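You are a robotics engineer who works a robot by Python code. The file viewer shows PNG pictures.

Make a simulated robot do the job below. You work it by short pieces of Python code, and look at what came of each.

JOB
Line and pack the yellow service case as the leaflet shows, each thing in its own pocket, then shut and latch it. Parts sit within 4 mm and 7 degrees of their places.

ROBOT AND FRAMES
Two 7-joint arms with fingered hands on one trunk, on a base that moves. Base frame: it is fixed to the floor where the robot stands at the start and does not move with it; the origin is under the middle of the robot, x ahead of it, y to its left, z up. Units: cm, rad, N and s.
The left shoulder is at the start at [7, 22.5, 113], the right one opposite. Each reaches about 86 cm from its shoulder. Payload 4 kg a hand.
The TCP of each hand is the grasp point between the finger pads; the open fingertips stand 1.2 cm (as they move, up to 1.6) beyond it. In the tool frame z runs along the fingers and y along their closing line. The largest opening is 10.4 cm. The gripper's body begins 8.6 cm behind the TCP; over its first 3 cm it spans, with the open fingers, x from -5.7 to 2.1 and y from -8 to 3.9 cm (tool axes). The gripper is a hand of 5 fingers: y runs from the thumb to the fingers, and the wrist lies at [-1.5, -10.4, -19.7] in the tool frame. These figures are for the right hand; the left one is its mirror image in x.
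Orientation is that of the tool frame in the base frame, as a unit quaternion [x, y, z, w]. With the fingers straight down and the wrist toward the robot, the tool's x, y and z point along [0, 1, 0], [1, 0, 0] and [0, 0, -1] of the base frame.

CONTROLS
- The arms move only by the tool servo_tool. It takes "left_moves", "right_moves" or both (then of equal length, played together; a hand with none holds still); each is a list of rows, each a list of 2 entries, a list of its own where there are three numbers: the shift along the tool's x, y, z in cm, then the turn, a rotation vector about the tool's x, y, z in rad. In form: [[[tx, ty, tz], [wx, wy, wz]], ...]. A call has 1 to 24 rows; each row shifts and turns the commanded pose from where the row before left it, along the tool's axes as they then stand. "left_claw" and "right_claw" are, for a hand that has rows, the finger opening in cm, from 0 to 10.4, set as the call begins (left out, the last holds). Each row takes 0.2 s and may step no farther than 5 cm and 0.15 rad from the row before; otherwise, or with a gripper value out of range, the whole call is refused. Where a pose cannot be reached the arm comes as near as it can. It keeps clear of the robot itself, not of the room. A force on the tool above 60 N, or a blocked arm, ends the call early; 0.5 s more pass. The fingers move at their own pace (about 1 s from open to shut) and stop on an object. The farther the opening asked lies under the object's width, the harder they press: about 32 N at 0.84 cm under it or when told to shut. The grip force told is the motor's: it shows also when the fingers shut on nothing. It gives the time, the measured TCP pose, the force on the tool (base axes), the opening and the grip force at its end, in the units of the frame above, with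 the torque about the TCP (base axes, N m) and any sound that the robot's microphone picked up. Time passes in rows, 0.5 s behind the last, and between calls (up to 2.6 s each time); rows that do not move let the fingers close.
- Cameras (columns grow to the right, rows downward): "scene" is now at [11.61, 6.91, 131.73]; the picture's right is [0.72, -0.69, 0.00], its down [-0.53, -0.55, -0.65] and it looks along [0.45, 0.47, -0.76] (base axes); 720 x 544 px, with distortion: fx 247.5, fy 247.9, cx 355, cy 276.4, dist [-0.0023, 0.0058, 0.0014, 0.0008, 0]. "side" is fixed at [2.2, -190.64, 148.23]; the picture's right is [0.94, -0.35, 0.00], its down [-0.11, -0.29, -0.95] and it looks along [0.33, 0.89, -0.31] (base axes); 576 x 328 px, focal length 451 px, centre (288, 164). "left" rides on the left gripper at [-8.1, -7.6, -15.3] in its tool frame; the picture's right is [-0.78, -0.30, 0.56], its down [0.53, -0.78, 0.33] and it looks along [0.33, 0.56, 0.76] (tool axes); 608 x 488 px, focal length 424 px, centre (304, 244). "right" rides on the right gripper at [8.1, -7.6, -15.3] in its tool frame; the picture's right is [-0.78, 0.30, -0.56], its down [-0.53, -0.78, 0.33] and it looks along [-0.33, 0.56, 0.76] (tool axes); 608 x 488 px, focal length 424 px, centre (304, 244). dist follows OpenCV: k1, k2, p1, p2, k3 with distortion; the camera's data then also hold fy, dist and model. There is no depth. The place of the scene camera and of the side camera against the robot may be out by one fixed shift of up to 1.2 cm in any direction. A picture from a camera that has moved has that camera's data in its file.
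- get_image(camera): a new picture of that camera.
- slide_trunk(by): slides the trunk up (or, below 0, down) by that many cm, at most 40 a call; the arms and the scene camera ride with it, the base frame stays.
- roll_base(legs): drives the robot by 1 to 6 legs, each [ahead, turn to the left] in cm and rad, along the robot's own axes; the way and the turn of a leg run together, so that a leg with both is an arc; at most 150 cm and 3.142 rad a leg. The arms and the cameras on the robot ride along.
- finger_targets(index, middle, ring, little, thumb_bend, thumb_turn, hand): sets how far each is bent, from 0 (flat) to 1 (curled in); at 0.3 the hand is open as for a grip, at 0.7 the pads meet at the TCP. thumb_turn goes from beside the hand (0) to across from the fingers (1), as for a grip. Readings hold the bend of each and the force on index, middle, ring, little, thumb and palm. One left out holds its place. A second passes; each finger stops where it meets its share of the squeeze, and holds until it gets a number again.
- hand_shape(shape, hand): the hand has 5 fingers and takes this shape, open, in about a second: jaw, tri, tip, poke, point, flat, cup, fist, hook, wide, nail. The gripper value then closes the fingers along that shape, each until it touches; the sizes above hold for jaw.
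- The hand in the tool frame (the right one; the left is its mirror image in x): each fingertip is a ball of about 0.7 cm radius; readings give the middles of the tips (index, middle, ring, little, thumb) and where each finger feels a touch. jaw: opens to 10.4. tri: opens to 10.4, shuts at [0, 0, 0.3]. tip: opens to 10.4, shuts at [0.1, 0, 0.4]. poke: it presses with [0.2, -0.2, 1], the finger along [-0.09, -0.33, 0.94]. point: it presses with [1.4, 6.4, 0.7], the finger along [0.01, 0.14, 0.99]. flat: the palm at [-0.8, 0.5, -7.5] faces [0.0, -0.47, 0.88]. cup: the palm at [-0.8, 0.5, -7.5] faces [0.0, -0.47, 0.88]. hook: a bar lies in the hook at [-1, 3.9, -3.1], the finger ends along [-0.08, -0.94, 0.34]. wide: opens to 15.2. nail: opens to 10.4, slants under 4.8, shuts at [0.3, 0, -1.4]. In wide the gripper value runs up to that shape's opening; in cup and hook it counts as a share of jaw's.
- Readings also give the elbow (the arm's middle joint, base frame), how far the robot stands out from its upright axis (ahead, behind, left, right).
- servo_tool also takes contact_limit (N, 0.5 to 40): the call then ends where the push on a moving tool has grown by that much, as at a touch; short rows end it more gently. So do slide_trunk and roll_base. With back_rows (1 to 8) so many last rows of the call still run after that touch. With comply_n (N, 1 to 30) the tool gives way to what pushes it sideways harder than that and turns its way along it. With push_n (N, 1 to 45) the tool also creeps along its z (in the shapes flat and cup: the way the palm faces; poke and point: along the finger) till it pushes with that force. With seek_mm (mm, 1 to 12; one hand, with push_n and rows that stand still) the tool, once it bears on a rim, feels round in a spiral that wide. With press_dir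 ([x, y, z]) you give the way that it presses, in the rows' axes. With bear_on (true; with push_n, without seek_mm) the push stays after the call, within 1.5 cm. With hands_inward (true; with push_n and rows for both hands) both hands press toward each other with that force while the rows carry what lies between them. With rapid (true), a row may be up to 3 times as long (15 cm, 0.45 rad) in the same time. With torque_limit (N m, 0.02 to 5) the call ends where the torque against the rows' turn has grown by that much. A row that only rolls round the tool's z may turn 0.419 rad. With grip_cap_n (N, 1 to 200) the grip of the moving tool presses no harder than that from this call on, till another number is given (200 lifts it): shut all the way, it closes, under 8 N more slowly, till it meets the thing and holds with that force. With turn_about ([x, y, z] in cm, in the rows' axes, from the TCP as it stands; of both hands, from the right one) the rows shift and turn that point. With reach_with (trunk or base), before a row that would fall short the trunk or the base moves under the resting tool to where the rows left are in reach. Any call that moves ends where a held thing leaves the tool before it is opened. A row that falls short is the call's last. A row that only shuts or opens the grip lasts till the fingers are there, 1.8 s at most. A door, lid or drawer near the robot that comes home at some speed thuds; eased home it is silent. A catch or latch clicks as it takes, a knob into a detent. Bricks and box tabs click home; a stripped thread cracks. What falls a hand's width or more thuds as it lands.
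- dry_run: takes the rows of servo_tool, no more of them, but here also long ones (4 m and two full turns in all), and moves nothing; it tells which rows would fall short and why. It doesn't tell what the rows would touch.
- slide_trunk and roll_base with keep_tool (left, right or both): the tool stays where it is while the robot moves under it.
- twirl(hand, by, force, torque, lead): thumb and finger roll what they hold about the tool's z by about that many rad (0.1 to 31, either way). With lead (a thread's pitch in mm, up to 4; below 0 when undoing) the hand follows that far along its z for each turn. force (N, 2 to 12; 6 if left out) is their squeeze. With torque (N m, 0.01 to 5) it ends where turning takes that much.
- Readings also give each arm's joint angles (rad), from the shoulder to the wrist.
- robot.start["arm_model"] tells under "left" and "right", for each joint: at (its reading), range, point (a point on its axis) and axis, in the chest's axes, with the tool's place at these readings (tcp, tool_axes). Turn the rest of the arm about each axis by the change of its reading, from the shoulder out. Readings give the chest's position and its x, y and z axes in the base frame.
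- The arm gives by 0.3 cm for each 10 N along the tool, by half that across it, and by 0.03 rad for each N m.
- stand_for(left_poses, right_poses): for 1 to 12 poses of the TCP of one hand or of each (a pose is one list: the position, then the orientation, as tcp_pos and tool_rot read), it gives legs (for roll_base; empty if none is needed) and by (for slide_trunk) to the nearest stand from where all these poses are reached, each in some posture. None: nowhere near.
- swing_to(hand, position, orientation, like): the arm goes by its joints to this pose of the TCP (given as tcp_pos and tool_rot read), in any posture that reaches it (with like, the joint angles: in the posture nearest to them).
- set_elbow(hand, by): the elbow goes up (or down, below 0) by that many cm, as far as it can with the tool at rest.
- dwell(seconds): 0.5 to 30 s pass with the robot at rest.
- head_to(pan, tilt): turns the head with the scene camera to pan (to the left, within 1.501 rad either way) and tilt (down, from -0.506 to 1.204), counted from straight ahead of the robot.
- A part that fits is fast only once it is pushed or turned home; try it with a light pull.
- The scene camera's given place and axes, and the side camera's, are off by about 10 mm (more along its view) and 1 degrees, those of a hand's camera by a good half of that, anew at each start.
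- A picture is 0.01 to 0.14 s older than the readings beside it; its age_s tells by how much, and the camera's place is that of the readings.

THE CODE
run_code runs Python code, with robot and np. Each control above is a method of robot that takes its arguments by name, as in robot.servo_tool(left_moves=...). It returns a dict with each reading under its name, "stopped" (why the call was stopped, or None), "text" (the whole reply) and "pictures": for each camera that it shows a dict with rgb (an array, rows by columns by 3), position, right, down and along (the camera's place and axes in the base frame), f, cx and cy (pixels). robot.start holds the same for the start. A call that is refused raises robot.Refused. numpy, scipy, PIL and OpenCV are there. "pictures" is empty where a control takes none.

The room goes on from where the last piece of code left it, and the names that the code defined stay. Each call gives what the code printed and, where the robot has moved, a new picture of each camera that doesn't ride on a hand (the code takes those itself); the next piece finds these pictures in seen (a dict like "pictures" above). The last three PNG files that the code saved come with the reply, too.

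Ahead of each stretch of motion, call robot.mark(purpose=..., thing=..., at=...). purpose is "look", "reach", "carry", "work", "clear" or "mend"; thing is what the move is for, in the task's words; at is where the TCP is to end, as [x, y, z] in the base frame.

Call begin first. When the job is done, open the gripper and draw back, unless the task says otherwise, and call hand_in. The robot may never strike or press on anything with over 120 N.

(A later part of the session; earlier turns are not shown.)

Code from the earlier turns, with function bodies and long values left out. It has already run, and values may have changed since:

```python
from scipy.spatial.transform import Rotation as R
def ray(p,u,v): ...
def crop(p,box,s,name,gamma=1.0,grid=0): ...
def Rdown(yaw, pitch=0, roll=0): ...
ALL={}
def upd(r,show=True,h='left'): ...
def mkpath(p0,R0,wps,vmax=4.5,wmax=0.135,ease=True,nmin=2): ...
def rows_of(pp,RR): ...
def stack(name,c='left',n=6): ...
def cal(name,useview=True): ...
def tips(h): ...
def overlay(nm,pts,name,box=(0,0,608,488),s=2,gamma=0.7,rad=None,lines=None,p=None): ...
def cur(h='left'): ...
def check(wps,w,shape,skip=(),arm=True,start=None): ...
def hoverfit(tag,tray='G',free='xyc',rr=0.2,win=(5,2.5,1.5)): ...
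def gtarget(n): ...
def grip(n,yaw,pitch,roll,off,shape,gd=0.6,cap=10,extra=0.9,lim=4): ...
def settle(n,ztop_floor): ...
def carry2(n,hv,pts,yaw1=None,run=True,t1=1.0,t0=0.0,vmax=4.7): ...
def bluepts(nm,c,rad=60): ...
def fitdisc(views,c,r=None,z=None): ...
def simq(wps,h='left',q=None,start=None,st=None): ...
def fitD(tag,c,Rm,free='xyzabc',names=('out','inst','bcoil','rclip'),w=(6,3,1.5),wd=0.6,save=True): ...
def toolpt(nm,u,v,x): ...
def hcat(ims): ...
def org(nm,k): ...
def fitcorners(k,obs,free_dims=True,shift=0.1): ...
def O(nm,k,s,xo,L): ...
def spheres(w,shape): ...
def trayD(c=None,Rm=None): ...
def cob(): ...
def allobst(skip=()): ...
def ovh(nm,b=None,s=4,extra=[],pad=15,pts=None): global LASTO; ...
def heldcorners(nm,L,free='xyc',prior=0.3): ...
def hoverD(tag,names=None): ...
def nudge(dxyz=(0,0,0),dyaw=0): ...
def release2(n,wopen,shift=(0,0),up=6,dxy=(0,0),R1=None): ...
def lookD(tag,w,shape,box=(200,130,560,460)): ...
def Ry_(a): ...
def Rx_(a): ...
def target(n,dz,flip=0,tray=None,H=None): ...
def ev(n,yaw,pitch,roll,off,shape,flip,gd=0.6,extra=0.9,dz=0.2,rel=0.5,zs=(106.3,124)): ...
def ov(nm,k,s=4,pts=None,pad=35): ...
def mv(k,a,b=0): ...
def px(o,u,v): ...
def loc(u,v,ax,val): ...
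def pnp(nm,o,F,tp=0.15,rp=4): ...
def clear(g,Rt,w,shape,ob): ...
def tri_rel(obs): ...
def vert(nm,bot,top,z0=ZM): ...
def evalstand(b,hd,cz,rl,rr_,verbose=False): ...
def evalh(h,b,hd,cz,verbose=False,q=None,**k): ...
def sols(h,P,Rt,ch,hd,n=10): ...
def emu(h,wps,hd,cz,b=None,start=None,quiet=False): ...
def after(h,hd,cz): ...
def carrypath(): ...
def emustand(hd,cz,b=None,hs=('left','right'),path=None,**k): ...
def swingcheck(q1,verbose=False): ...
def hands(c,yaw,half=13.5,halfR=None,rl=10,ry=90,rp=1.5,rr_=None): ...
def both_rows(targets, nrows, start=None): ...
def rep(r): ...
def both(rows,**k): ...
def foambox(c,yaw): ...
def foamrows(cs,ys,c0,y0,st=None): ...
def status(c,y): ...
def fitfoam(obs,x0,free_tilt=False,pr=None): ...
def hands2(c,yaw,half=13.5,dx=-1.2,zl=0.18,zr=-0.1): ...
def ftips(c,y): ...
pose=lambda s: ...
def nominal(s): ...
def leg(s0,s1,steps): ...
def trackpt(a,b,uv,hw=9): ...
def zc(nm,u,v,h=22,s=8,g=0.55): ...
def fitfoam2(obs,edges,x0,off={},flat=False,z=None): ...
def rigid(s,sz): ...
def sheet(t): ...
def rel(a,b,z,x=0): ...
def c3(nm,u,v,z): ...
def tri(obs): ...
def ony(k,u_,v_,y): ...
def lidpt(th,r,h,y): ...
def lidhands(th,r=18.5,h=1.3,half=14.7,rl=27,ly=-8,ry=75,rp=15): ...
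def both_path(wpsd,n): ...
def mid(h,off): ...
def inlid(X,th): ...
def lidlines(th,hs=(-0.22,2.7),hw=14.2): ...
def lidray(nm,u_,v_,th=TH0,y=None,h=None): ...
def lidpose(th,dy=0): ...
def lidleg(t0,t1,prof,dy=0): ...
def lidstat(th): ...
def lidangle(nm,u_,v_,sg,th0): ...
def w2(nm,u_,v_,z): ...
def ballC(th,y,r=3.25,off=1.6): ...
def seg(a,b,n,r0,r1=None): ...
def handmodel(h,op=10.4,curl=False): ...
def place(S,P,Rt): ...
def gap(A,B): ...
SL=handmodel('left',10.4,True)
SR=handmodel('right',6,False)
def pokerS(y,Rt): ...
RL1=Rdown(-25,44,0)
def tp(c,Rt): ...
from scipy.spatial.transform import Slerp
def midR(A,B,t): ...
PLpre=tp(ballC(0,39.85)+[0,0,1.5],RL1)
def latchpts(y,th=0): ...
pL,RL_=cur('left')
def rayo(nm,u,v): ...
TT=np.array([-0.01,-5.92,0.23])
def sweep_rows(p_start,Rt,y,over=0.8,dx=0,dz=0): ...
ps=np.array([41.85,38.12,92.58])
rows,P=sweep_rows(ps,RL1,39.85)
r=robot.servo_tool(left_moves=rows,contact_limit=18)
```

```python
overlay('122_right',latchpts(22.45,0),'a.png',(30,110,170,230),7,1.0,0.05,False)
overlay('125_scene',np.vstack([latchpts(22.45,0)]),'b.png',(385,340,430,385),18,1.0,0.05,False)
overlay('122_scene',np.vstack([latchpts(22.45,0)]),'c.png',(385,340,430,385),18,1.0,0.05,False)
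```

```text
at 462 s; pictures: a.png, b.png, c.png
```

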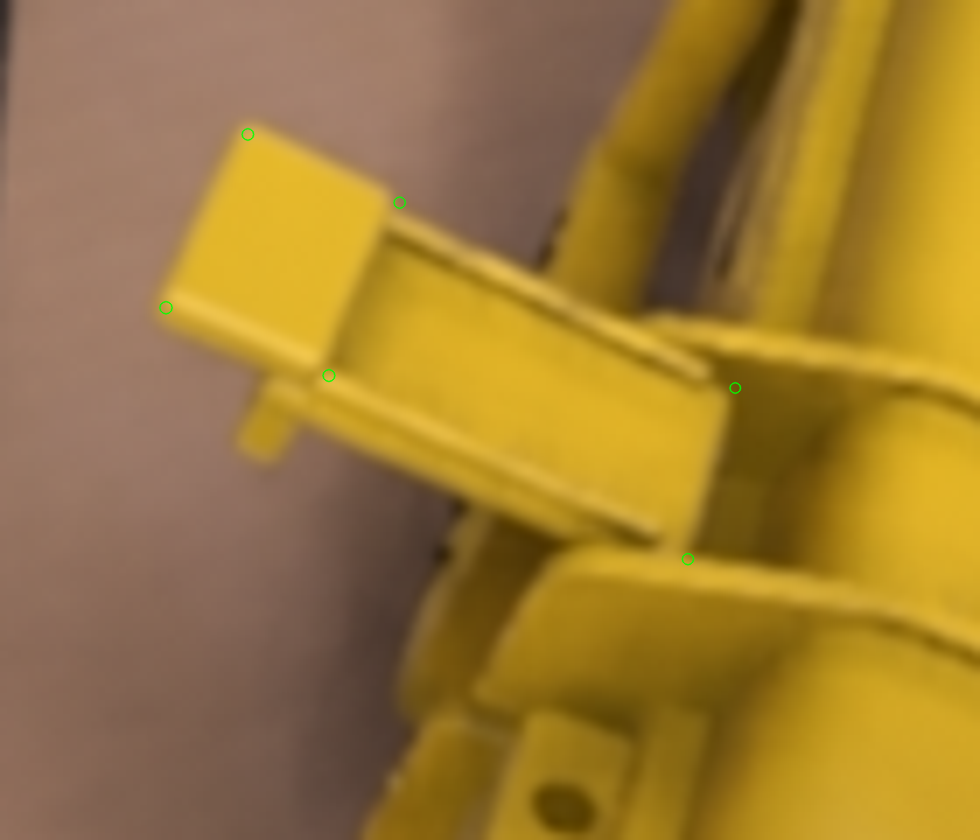

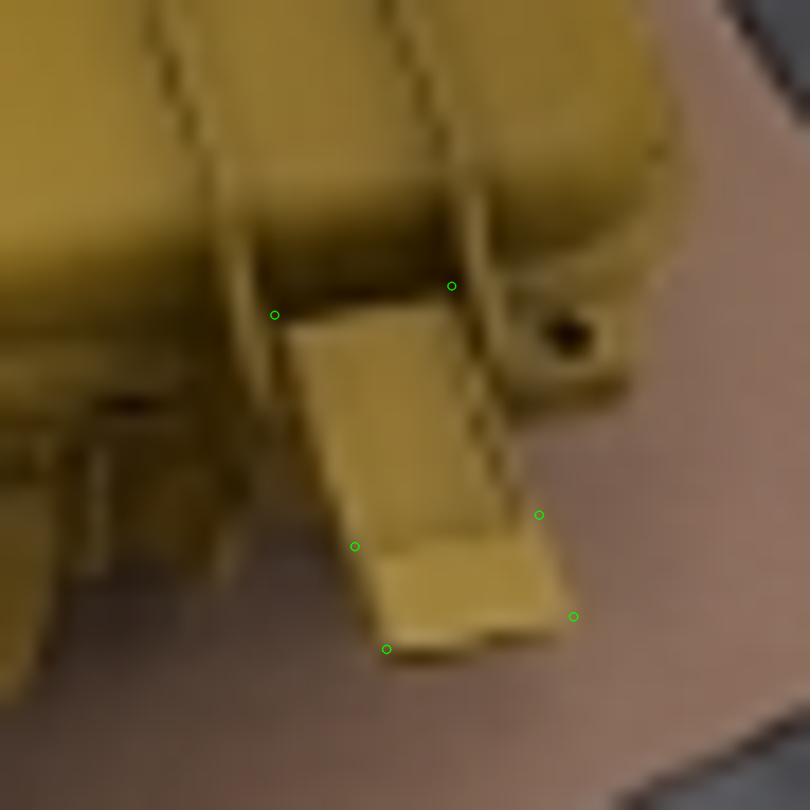

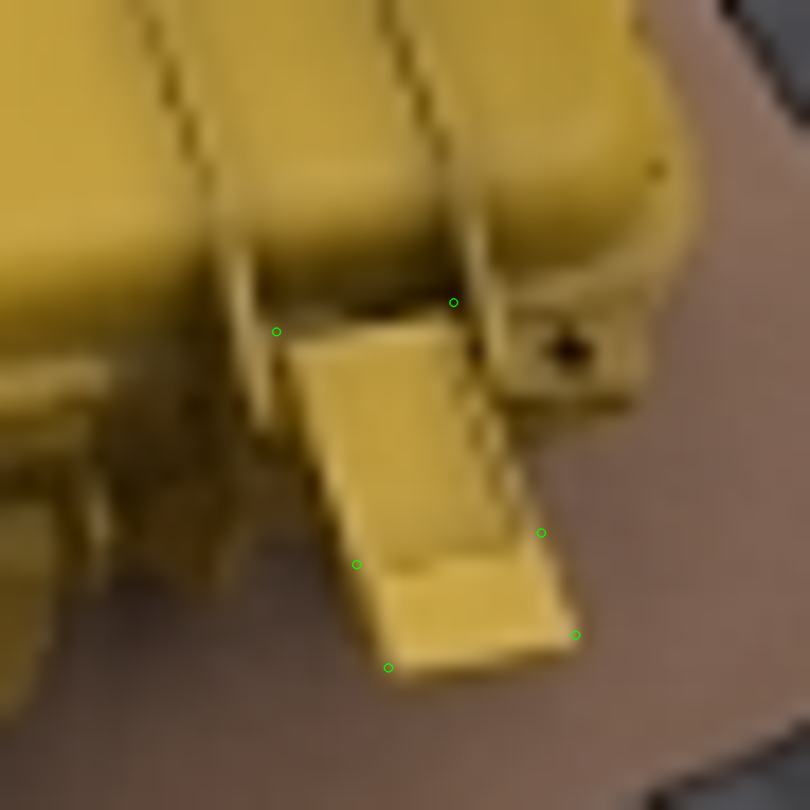

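```python
RL2=Rdown(-37,44,0)
pc=P[-1].copy()
pre2=tp(ballC(0,22.45,3.25,1.7)+[0,0,1.2],RL2)
wps=[(tp([38.3,39.5,82.7],RL1),RL1),(tp([36.9,36.0,85.3],midR(RL1,RL2,0.25)),midR(RL1,RL2,0.25)),
     (tp([37.4,27.5,88.9],midR(RL1,RL2,0.8)),midR(RL1,RL2,0.8)),(tp([38.1,23.4,88.8],RL2),RL2),(pre2,RL2)]
pp,RRs=mkpath(pc,RL1,wps,vmax=2.6,wmax=0.1)
print(len(pp), np.round(pp[0]-pc,3))
for p_,R_ in zip(pp,RRs): print(np.round(p_+R_@TT,1), round(gap(place(SL,p_,R_),place(SR,*cur('right'))),1))
rowsT=rows_of(pp,RRs)
rows2,P2=sweep_rows(pre2,RL2,22.45)
print(robot.dry_run(left_moves=rowsT+[[list(np.sum(np.array(rows2)[:8,0],0)),[0,0,0]],[list(np.sum(np.array(rows2)[8:,0],0)),[0,0,0]]])['text'][:300])
```

```text
12 [0. 0. 0.]
[40.6 39.8 82. ] 5.6
[39.1 39.7 82.4] 7.1
[37.7 39.  83.3] 8.5
[37.  37.1 84.6] 9.7
[36.9 35.2 85.8] 10.5
[37.  33.3 86.9] 9.6
[37.1 31.2 88. ] 7.9
[37.3 29.2 88.7] 6.7
[37.4 27.1 88.9] 6.1
[37.8 24.9 88.9] 5.9
[38.1 23.2 88.8] 6.0
[38.2 22.4 88.2] 6.3
left hand would fall short: row 7, 8 (row 7: the arm would meet the robot's body; short by 0.9 cm and 0.017 rad; another posture of the arm reaches the last pose; with reach_with the robot looks for a place from which the rows are in reach)
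left fingertips at the last pose, as now bent (base frame):
at 462 s; pictures: scene, side
```

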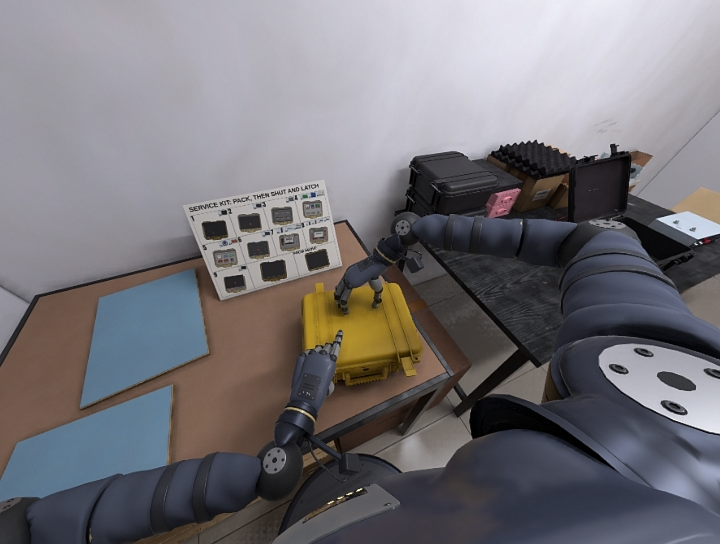

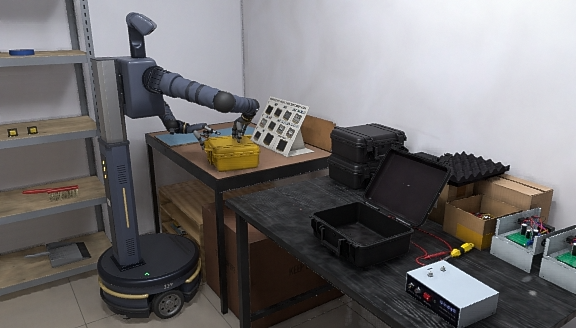

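```python
RL2=Rdown(-41,44,0)
pre2=tp(ballC(0,22.45,3.25,1.7)+[0,0,1.1],RL2)
m=lambda t: midR(RL1,RL2,t)
wps=[(tp([38.5,39.6,82.7],m(0.05)),m(0.05)),(tp([37.6,36.0,84.8],m(0.5)),m(0.5)),
     (tp([38.0,27.5,88.4],RL2),RL2),(tp([38.2,23.6,88.6],RL2),RL2),(pre2,RL2)]
pp,RRs=mkpath(pc,RL1,wps,vmax=2.6,wmax=0.1)
for p_,R_ in zip(pp,RRs): print(np.round(p_+R_@TT,1), round(gap(place(SL,p_,R_),place(SR,*cur('right'))),1))
rowsT=rows_of(pp,RRs)
rows2,P2=sweep_rows(pre2,RL2,22.45)
a2=np.array(rows2)[:,0]
print(robot.dry_run(left_moves=rowsT+[[list(map(float,a2[i:i+4].sum(0))),[0,0,0]] for i in range(0,19,4)])['text'][:400])
```

```text
[40.6 39.8 82. ] 5.6
[39.1 39.8 82.4] 7.1
[38.  39.  83.2] 8.3
[37.6 37.  84.3] 9.5
[37.6 35.1 85.3] 10.5
[37.7 33.2 86.3] 9.4
[37.8 31.2 87.3] 7.9
[37.9 29.3 88.1] 6.7
[38.  27.2 88.4] 6.2
[38.1 25.  88.6] 6.0
[38.2 23.3 88.5] 6.2
[38.2 22.4 88.1] 6.3
every row is in reach
left fingertips at the last pose, as now bent (base frame): [[46.9, 16.9, 89.9], [41.6, 22.7, 89.4], [42.1, 24.4, 89.8], [42.5, 25.7, 90.2], [40.3, 22.6, 82.0]]
at 462 s; pictures: scene, side
```

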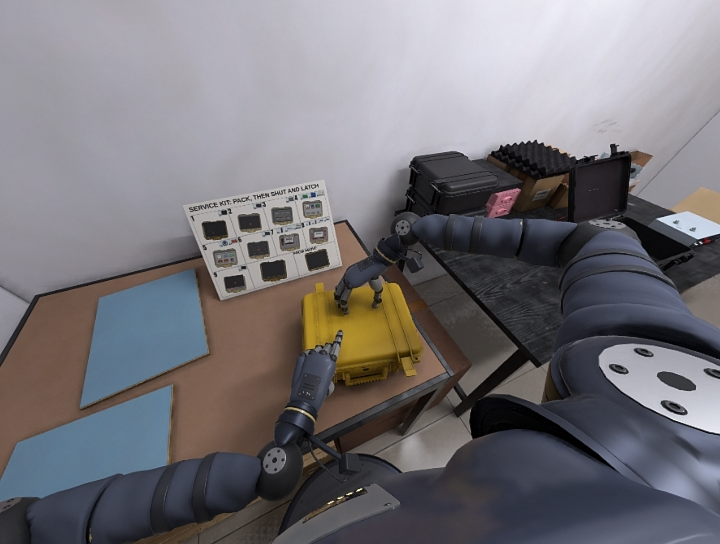

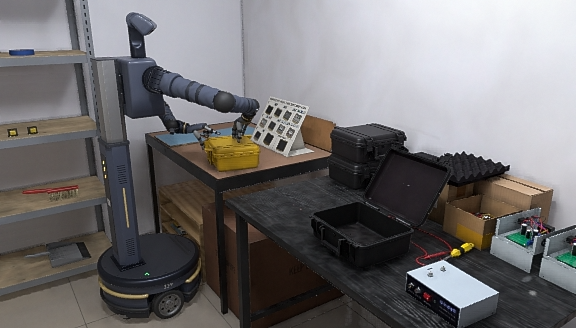

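```python
robot.mark(purpose='reach',thing='right latch of the yellow service case',at=[float(v) for v in pre2])
r=robot.servo_tool(left_moves=rowsT)
upd(r,False); rep(r); print(tips('left')[4], r['left_fingertips'][4], pre2)
print([l for l in r['text'].split('\n') if any(w in l for w in ('heard','push','bear','stay','reach'))])
for c in ['scene','left','right']:
    stack('126',c)
overlay('126_right',latchpts(39.85,90),'a.png',(0,0,240,180),4.5,1.0,0.05,False)
overlay('126_left',np.vstack([latchpts(22.45,0),tips('left')[4:5]]),'b.png',(280,340,500,488),5,0.8,0.05,False)
crop(ALL['126_scene'],(280,270,460,440),5,'c.png')
```

```text
t 465.1 stop None
  left [41.51, 19.73, 92.37] F [0.5, -0.3, 0.3] ff [0.1, 0.0, 0.1, 0.0, 0.0, 0.0] elb [30.8, 65.31, 97.61]
  right [55.53, 30.22, 88.2] F [-1.7, -0.5, 17.2] ff [0.0, 0.2, 0.0, 0.0, 17.1, 0.0] elb [42.61, -4.21, 114.15]
[38.3  22.36 88.27] [0.0, -5.86, 0.13] [41.3  19.77 92.38]
[]
Traceback (most recent call last):
  File "code304", line 8, in <module>
    overlay('126_right',latchpts(39.85,90),'a.png',(0,0,240,180),4.5,1.0,0.05,False)
    ~~~~~~~^^^^^^^^^^^^^^^^^^^^^^^^^^^^^^^^^^^^^^^^^^^^^^^^^^^^^^^^^^^^^^^^^^^^^^^^^
  File "code25", line 16, in overlay
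    a=cr(p,box,s,gamma).copy()
      ~~^^^^^^^^^^^^^^^
  File "code17", line 6, in cr
    return np.array(Image.fromarray(a).crop(box).resize(((box[2]-box[0])*s,(box[3]-box[1])*s),Image.BICUBIC))
                    ~~~~~~~~~~~~~~~~~~~~~~~~~~~~~~~~~~~^^^^^^^^^^^^^^^^^^^^^^^^^^^^^^^^^^^^^^^^^^^^^^^^^^^^^
TypeError: 'float' object cannot be interpreted as an integer
at 475 s; pictures: scene, side
```

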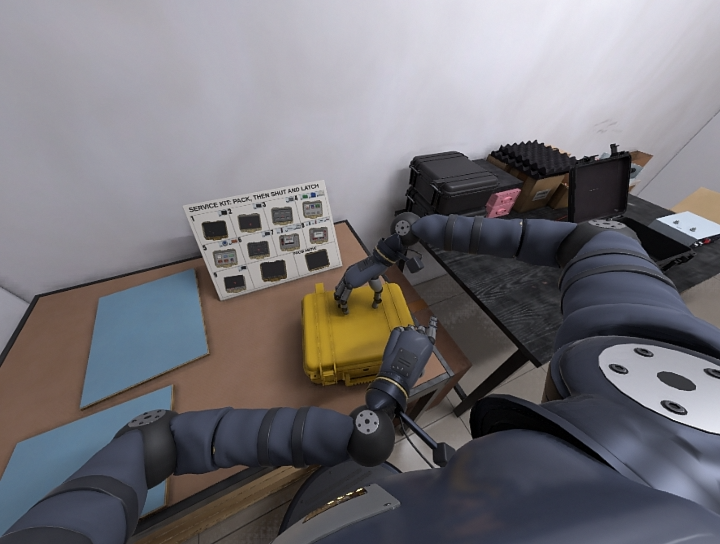

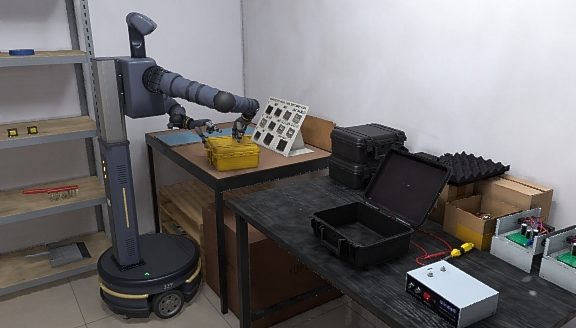

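```python
overlay('126_right',latchpts(39.85,90),'a.png',(0,0,240,180),4,1.0,0.05,False)
overlay('126_left',np.vstack([latchpts(22.45,0),tips('left')[4:5]]),'b.png',(280,340,500,488),5,0.8,0.05,False)
crop(ALL['126_scene'],(280,270,460,440),5,'c.png')
```

```text
at 477 s; pictures: a.png, b.png, c.png
```

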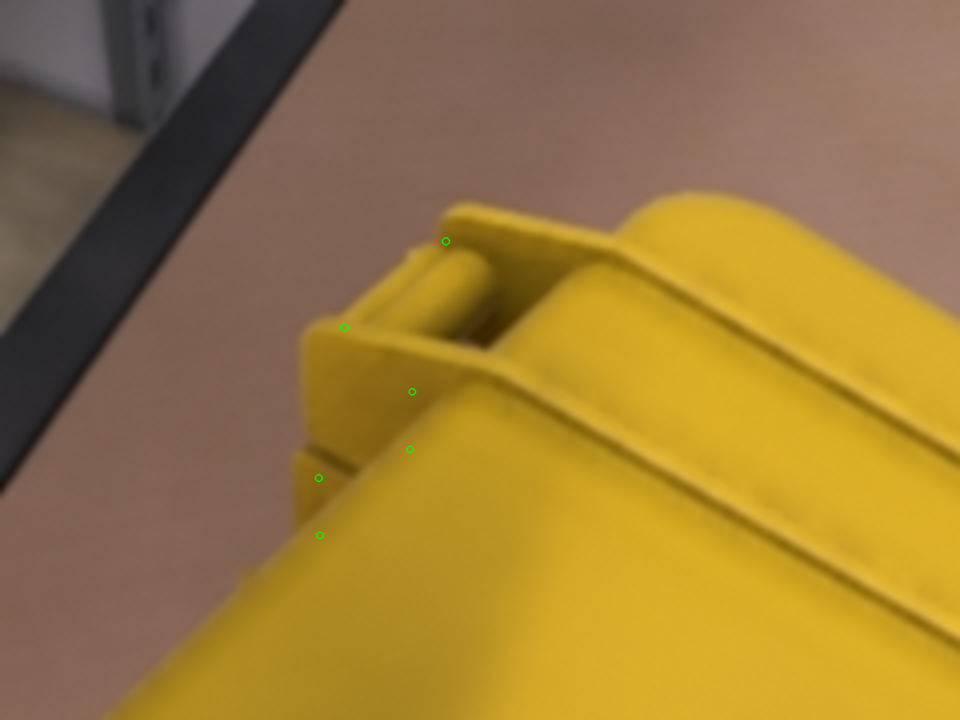

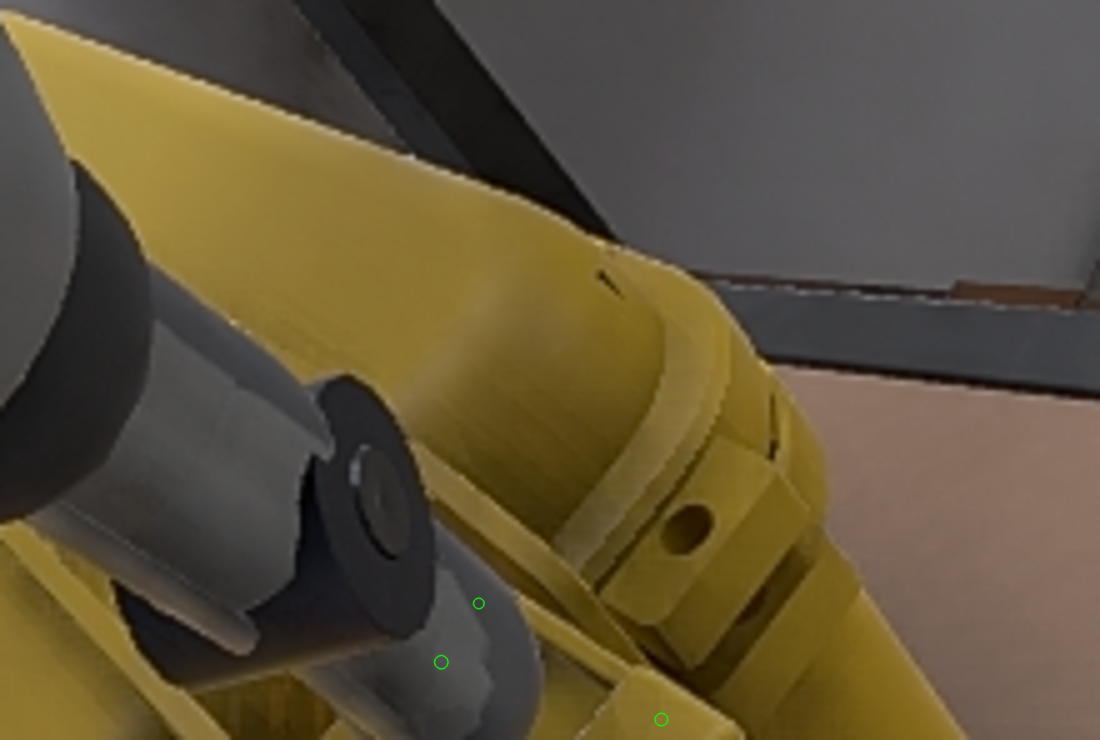

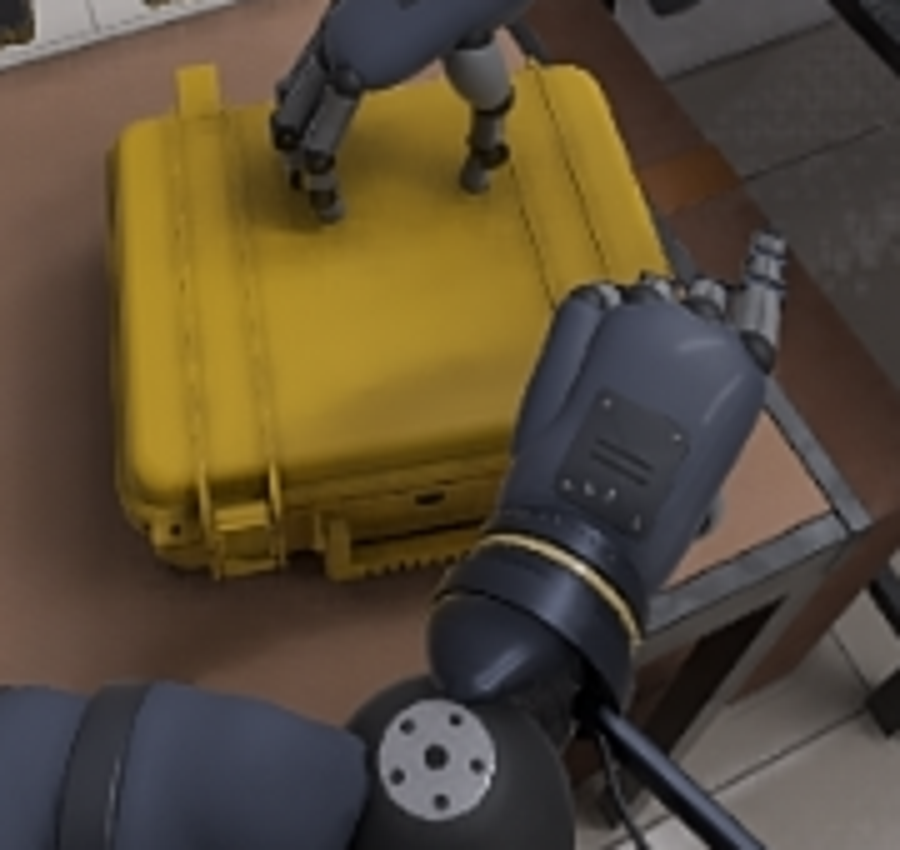

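```python
def atx(nm,u,v,x):
    o,d=rayo(nm,u,v); return o+(x-o[0])/d[0]*d
def atz(nm,u,v,z):
    o,d=rayo(nm,u,v); return o+(z-o[2])/d[2]*d
u,v=280+637/5,340+667/5
print(atx('126_left',u,v,38.65),atz('126_left',u,v,86.2))
u,v=280+689/5,340+529/5
print('hole',atx('126_left',u,v,41.65))
# same relative check for the left latch earlier
u,v=300+455/5,370+383/5
print('left plate corner',atx('123_left',u,v,41.8))
# thumb centre seen vs. reading
for nm in ('123_left','126_left'):
    c=cal(nm); print(nm,np.round(c['position'],2))
print(cur('left')[0],pre2)
```

```text
[38.65 21.17 86.63] [39.17 21.06 86.2 ]
hole [41.65 19.31 84.63]
left plate corner [41.8  38.72 85.91]
123_left [23.87 37.56 98.79]
126_left [24.03 24.23 98.7 ]
[41.43 19.67 92.44] [41.3  19.77 92.38]
at 479 s; pictures: none, as the robot has not moved
```

```python
ps=np.array([41.43,19.72,92.40])
rows2,P2=sweep_rows(ps,RL2,22.35,over=0.8,dz=0.1)
print(robot.dry_run(left_moves=rows2)['text'][:200])
robot.mark(purpose='work',thing='right latch of the yellow service case',at=[float(v) for v in P2[-3]])
r=robot.servo_tool(left_moves=rows2,contact_limit=18)
upd(r,False); rep(r); print(tips('left')[4], r.get('left_touch'), r['left_fingertips'][4])
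print([l for l in r['text'].split('\n') if any(w in l for w in ('heard','push','bear','stay'))])
for c in ['scene','left','right']:
    stack('127',c)
overlay('127_left',latchpts(22.35,90),'a.png',(280,300,500,488),5,0.7,0.05,False)
crop(ALL['127_left'],(0,0,608,488),1.7,'b.png',0.8)
```

```text
every row is in reach
left fingertips at the last pose, as now bent (base frame): [[46.9, 16.9, 90.1], [41.5, 22.7, 89.5], [42.0, 24.4, 89.9], [42.4, 25.7, 90.3], [40.4, 22.4, 82.2]]
t 486.1 stop None
  left [43.32, 19.67, 86.4] F [-3.9, 0.5, -0.2] ff [0.1, 0.1, 0.1, 0.0, 3.9, 0.0] elb [29.0, 65.65, 95.94]
  right [55.65, 30.2, 88.35] F [-0.7, -0.3, 19.0] ff [0.0, 0.0, 0.1, 0.1, 18.6, 0.0] elb [42.61, -4.21, 114.15]
[39.73 22.24 81.96] [None, None, None, None, [0.18, -5.89, 0.42]] [-0.25, -6.23, 0.1]
['heard: click']
at 487 s; pictures: scene, side, a.png, b.png
```

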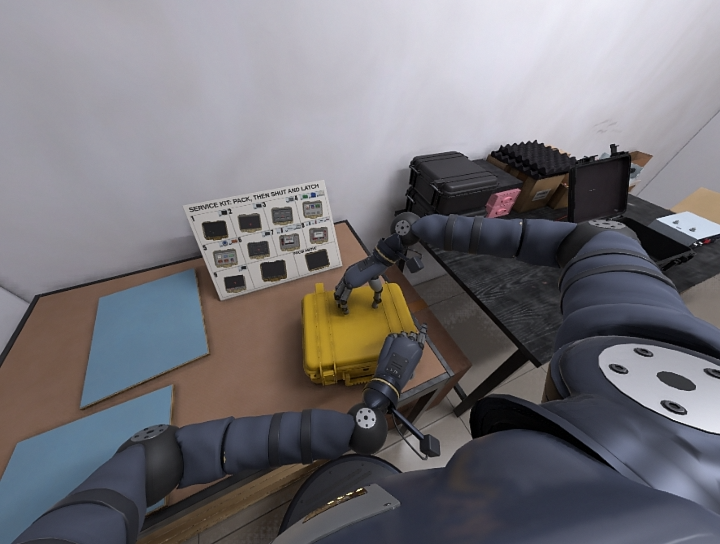

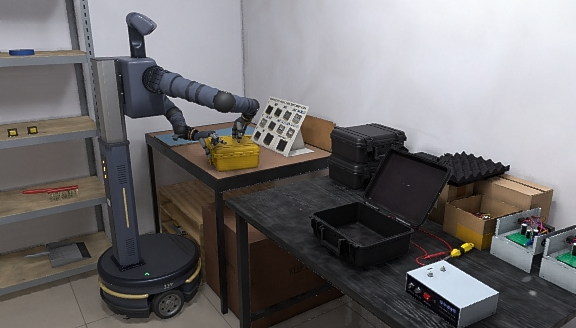

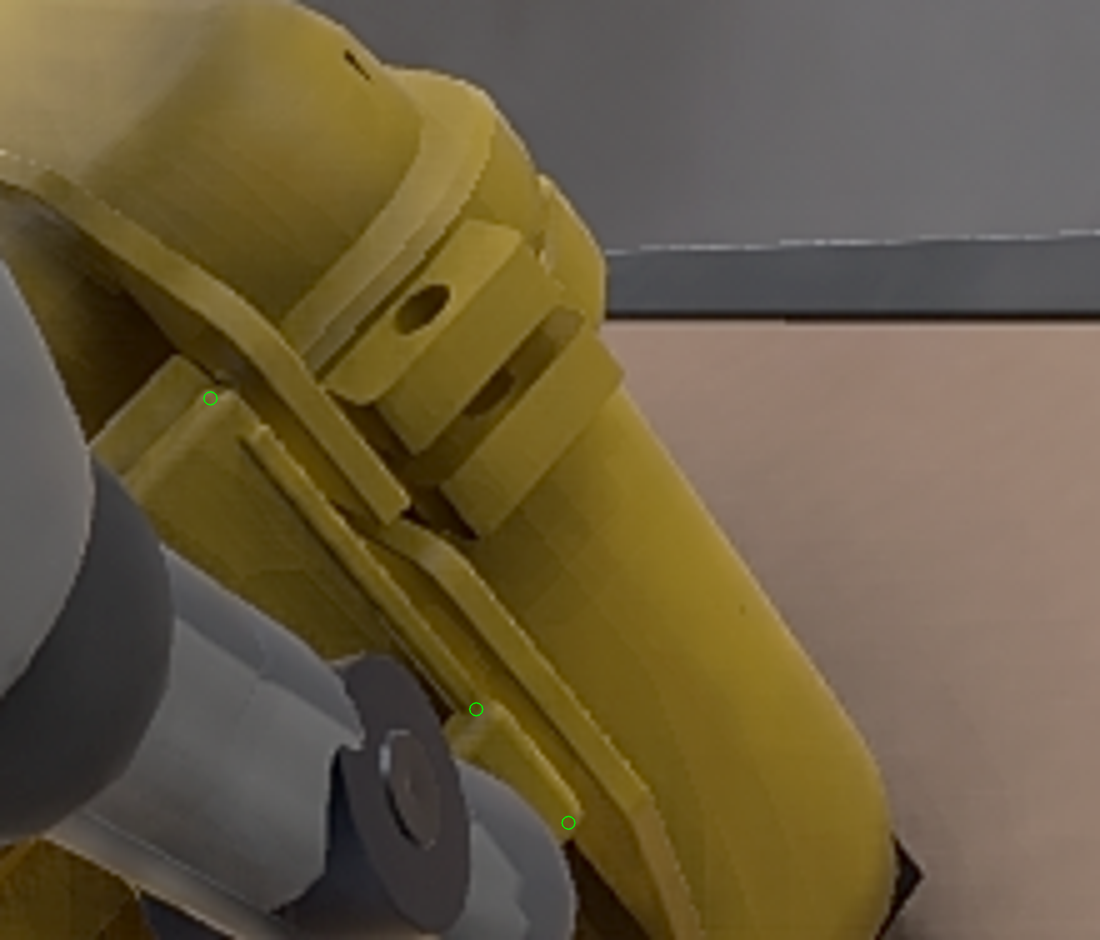

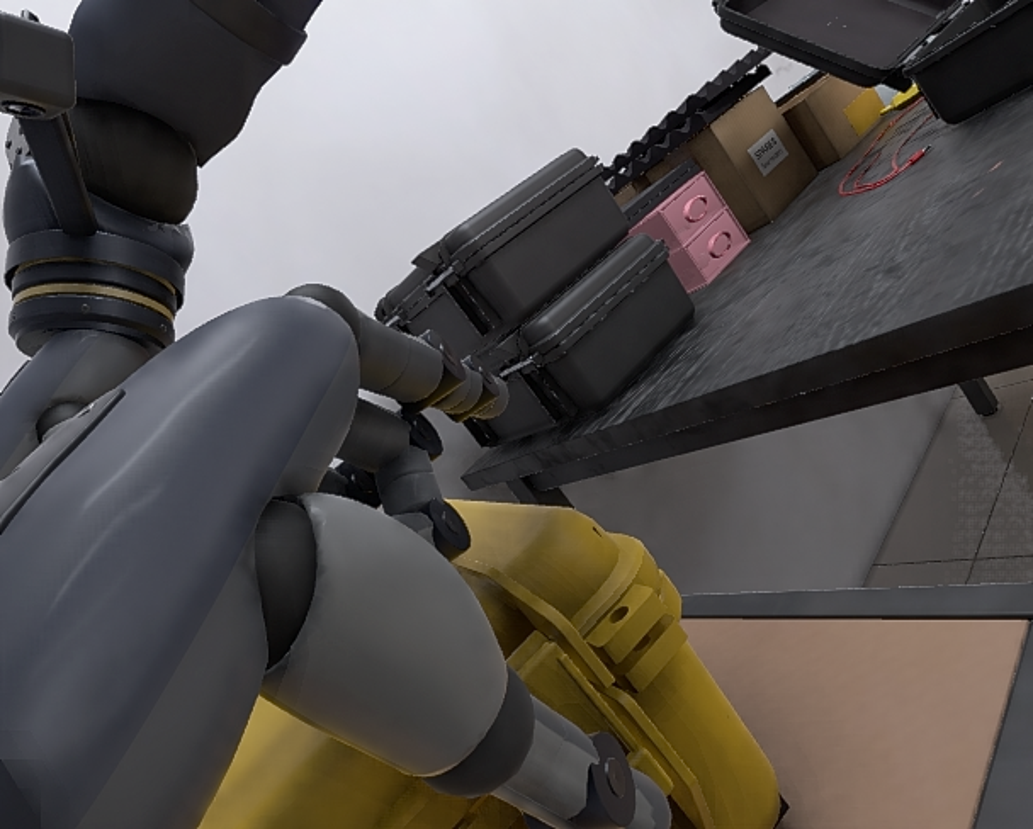

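```python
pcL=P2[-1].copy()
REnd=Rdown(-52,22,0); m=lambda t: midR(RL2,REnd,t)
wl=[(tp([38.3,22.9,82.9],RL2),RL2),(tp([37.9,27.5,86.0],m(0.2)),m(0.2)),(tp([38.6,42,90.5],m(0.7)),m(0.7)),(np.array([42.0,55.0,94.5]),REnd)]
pR,RR0=cur('right'); pR=pR-[0,0,0.5]
RRe=Rdown(80,10,4)
wr=[(pR+[0,-0.1,2.2],RR0),(pR+[-0.3,-2.0,6.0],midR(RR0,RRe,0.2)),(np.array([54.0,20,98.0]),midR(RR0,RRe,0.65)),(np.array([52.5,12,99.5]),RRe)]
from scipy.interpolate import PchipInterpolator
def timed(p0,R0,wps,ks,n):
    Ps=np.array([p0]+[w[0] for w in wps]); Rs=R.from_matrix([R0]+[w[1] for w in wps])
    ks=np.array([0]+ks,float)
    Pi=PchipInterpolator(np.r_[ks,ks[-1]+1],np.vstack([Ps,Ps[-1]])); S=Slerp(ks,Rs)
    t=np.arange(n+1)
    return [Pi(x) for x in t],[S(x).as_matrix() for x in t]
ppL,RsL=timed(pcL,RL2,wl,[2,4,8,14],14)
ppR,RsR=timed(pR,RR0,wr,[1,3,8,14],14)
rl=rows_of(ppL,RsL); rr=rows_of(ppR,RsR)
print(np.linalg.norm(np.array(rl)[:,0],axis=1).round(1),np.linalg.norm(np.array(rl)[:,1],axis=1).round(2))
print(np.linalg.norm(np.array(rr)[:,0],axis=1).round(1))
SRo=handmodel('right',9,False)
for a,b,c_,d in zip(ppL,RsL,ppR,RsR):
    F=place(SL,a,b); G=F[(F[:,0]+F[:,3]>40.0)&(F[:,1]<46.5)]
    print(np.round(a+b@TT,1),'gap',round(gap(F,place(SRo,c_,d)),1),'low',round((G[:,2]-G[:,3]).min(),1) if len(G) else None)
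print(robot.dry_run(left_moves=rl,right_moves=rr)['text'][:700])
```

```text
[1.5 1.  2.1 3.  3.2 3.7 3.8 3.4 3.4 3.7 3.6 3.1 2.2 0.8] [0.   0.   0.04 0.04 0.05 0.05 0.05 0.05 0.02 0.02 0.02 0.02 0.02 0.02]
[2.2 2.2 2.1 1.8 2.  2.  1.9 1.7 1.7 1.8 1.8 1.5 1.1 0.4]
[40.6 22.4 82.1] gap 8.3 low 81.3
[39.1 22.5 82.4] gap 9.7 low 87.9
[38.3 22.9 82.9] gap 10.0 low 88.4
[38.  24.7 84.3] gap 10.0 low 89.7
[37.9 27.5 86. ] gap 9.2 low 91.2
[38.  30.7 87.4] gap 8.5 low 92.4
[38.2 34.5 88.6] gap 8.5 low 93.5
[38.5 38.4 89.7] gap 8.6 low 94.4
[38.6 42.  90.5] gap 11.0 low 94.9
[38.6 45.5 90.9] gap 14.7 low 95.2
[38.6 49.3 91.2] gap 19.3 low 95.5
[38.6 53.  91.5] gap 24.1 low 95.8
[38.6 56.1 91.7] gap 28.4 low None
[38.7 58.4 91.9] gap 31.4 low None
[38.7 59.3 92.1] gap 32.6 low None
every row is in reach
left fingertips at the last pose, as now bent (base frame): [[45.3, 50.8, 96.4], [41.3, 57.2, 98.7], [42.2, 58.7, 99.4], [43.0, 59.7, 100.0], [38.3, 59.4, 92.1]]
right fingertips at the last pose, as now bent (base frame): [[52.6, 15.5, 99.3], [54.3, 15.3, 99.2], [55.9, 15.0, 99.5], [57.6, 14.7, 100.7], [51.9, 8.2, 98.0]]
at 487 s; pictures: scene, side
```

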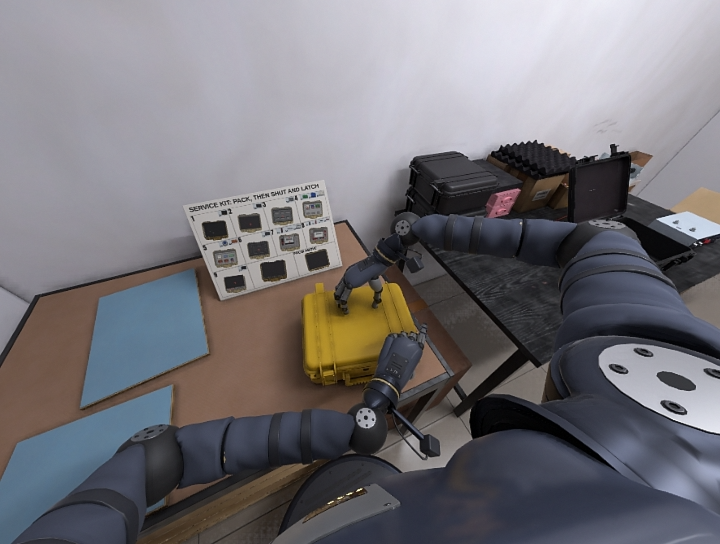

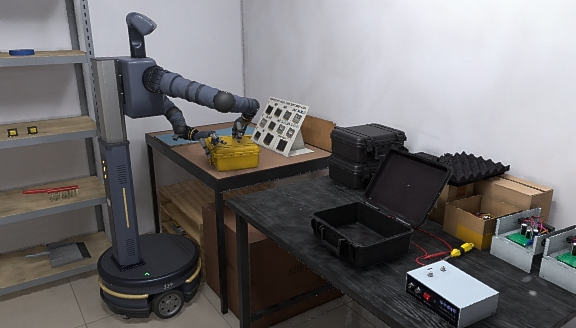

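```python
robot.mark(purpose='clear',thing='yellow service case',at=[42.0,55.0,94.5])
r=robot.servo_tool(left_moves=rl,right_moves=rr,right_claw=9.5)
upd(r,False); rep(r)
print([l for l in r['text'].split('\n') if any(w in l for w in ('heard','push','bear','stay','reach'))])
for c in ['scene','left','right']:
    stack('128',c)
crop(ALL['128_scene'],(280,260,450,410),6,'a.png',0.8)
crop(ALL['128_left'],(0,0,608,488),1.8,'b.png',0.8)
crop(ALL['128_right'],(0,0,608,488),1.6,'c.png',0.9)
```

```text
t 490.5 stop None
  left [41.94, 54.94, 94.54] F [-0.5, 0.7, 0.0] ff [0.0, 0.0, 0.0, 0.0, 0.0, 0.0] elb [17.83, 93.24, 122.65]
  right [52.62, 11.8, 98.97] F [-0.1, 0.4, -0.1] ff [0.0, 0.0, 0.1, 0.1, 0.1, 0.0] elb [25.37, -13.87, 123.33]
[]
at 491 s; pictures: scene, side, a.png, b.png, c.png
```

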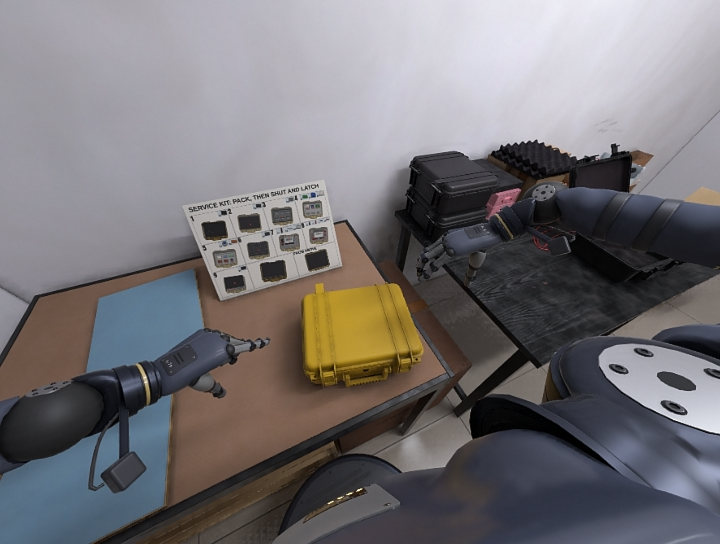

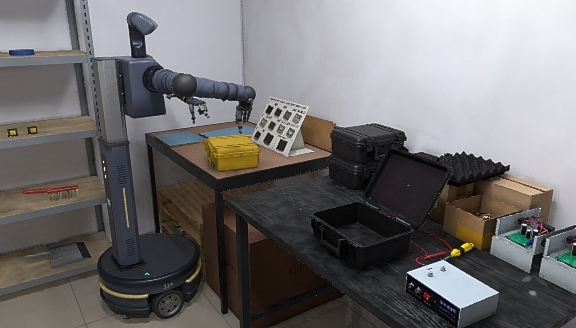

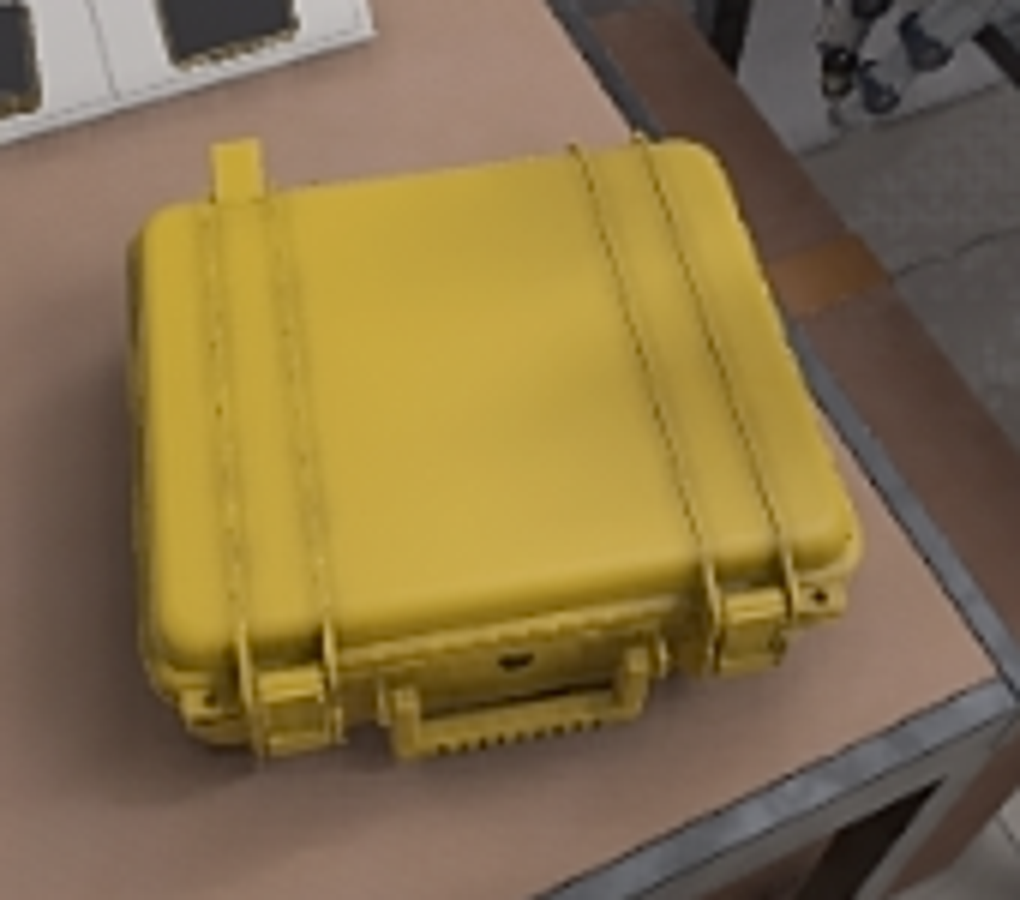

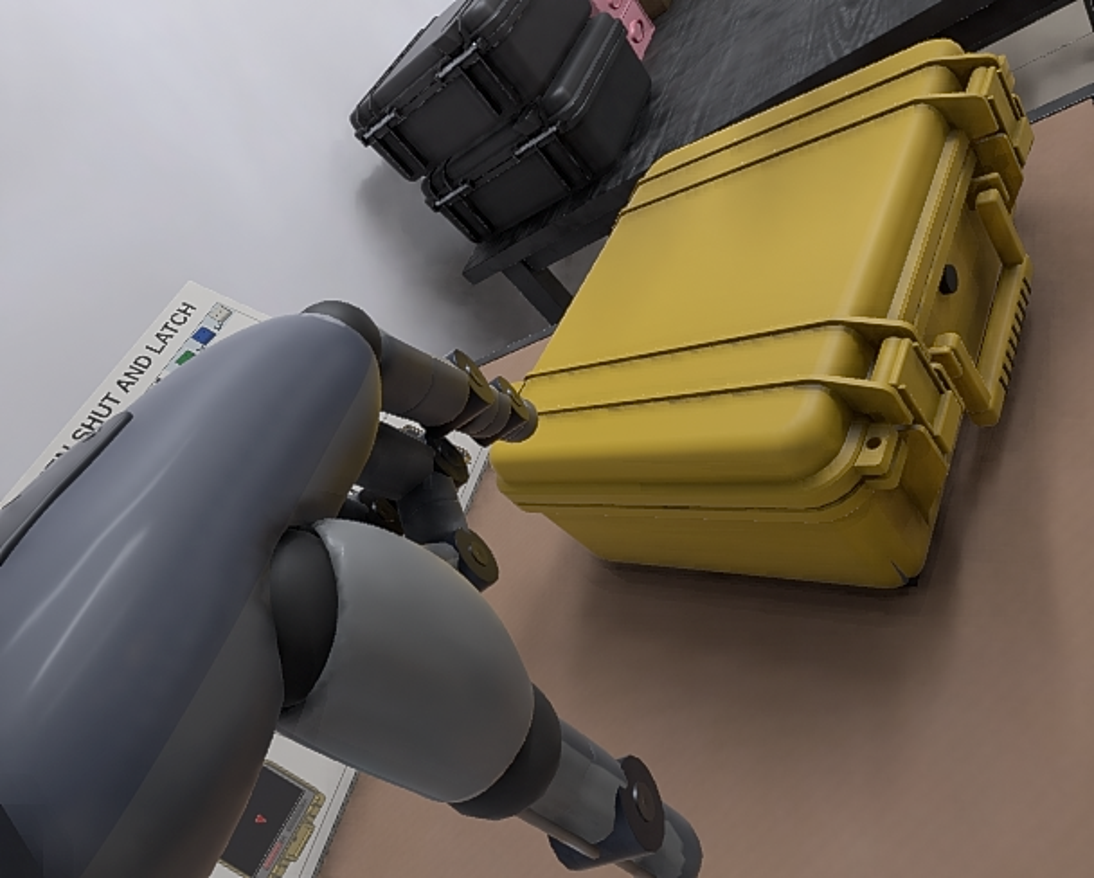

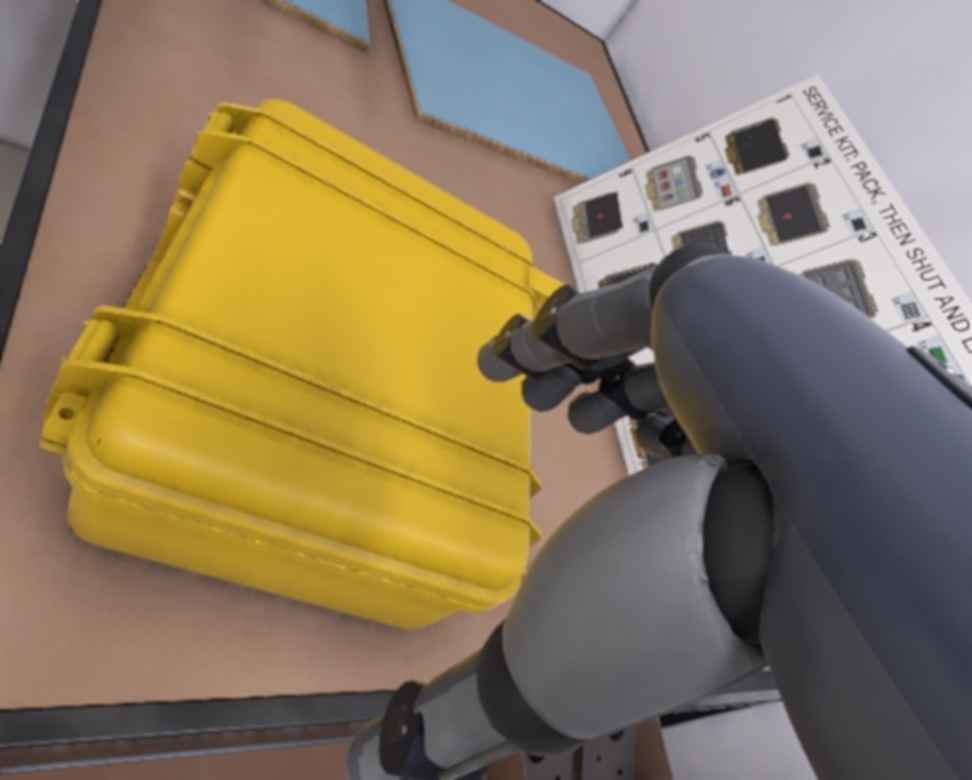

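```python
crop(ALL['122_left'],(260,120,360,200),10,'a.png',0.9,10)
print([k for k in ALL.keys()][-60:])
crop(ALL['128_right'],(300,140,380,210),12,'b.png',0.9,10)
crop(ALL['122_right'],(320,110,400,190),12,'c.png',0.9,10)
```

```text
['106_left', '107_left', '108_right', '108_left', '108_scene', '108_side', '109_left', '109_right', '110_left', '110_right', '111_left', '111_right', '112_right', '112_left', '113_right', '113_left', '114_right', '114_left', '114_scene', '115_right', '115_left', '115_scene', '116_right', '116_left', '116_scene', '117_right', '117_left', '117_scene', '117_side', '118_left', '118_right', '118_scene', '119_left', '119_right', '120_left', '120_right', '121_left', '121_right', '121_scene', '121_side', '122_scene', '122_left', '122_right', '123_scene', '123_left', '123_right', '124_left', '124_right', '125_scene', '125_left', '125_right', '126_scene', '126_left', '126_right', '127_scene', '127_left', '127_right', '128_scene', '128_left', '128_right']
at 491 s; pictures: a.png, b.png, c.png
```

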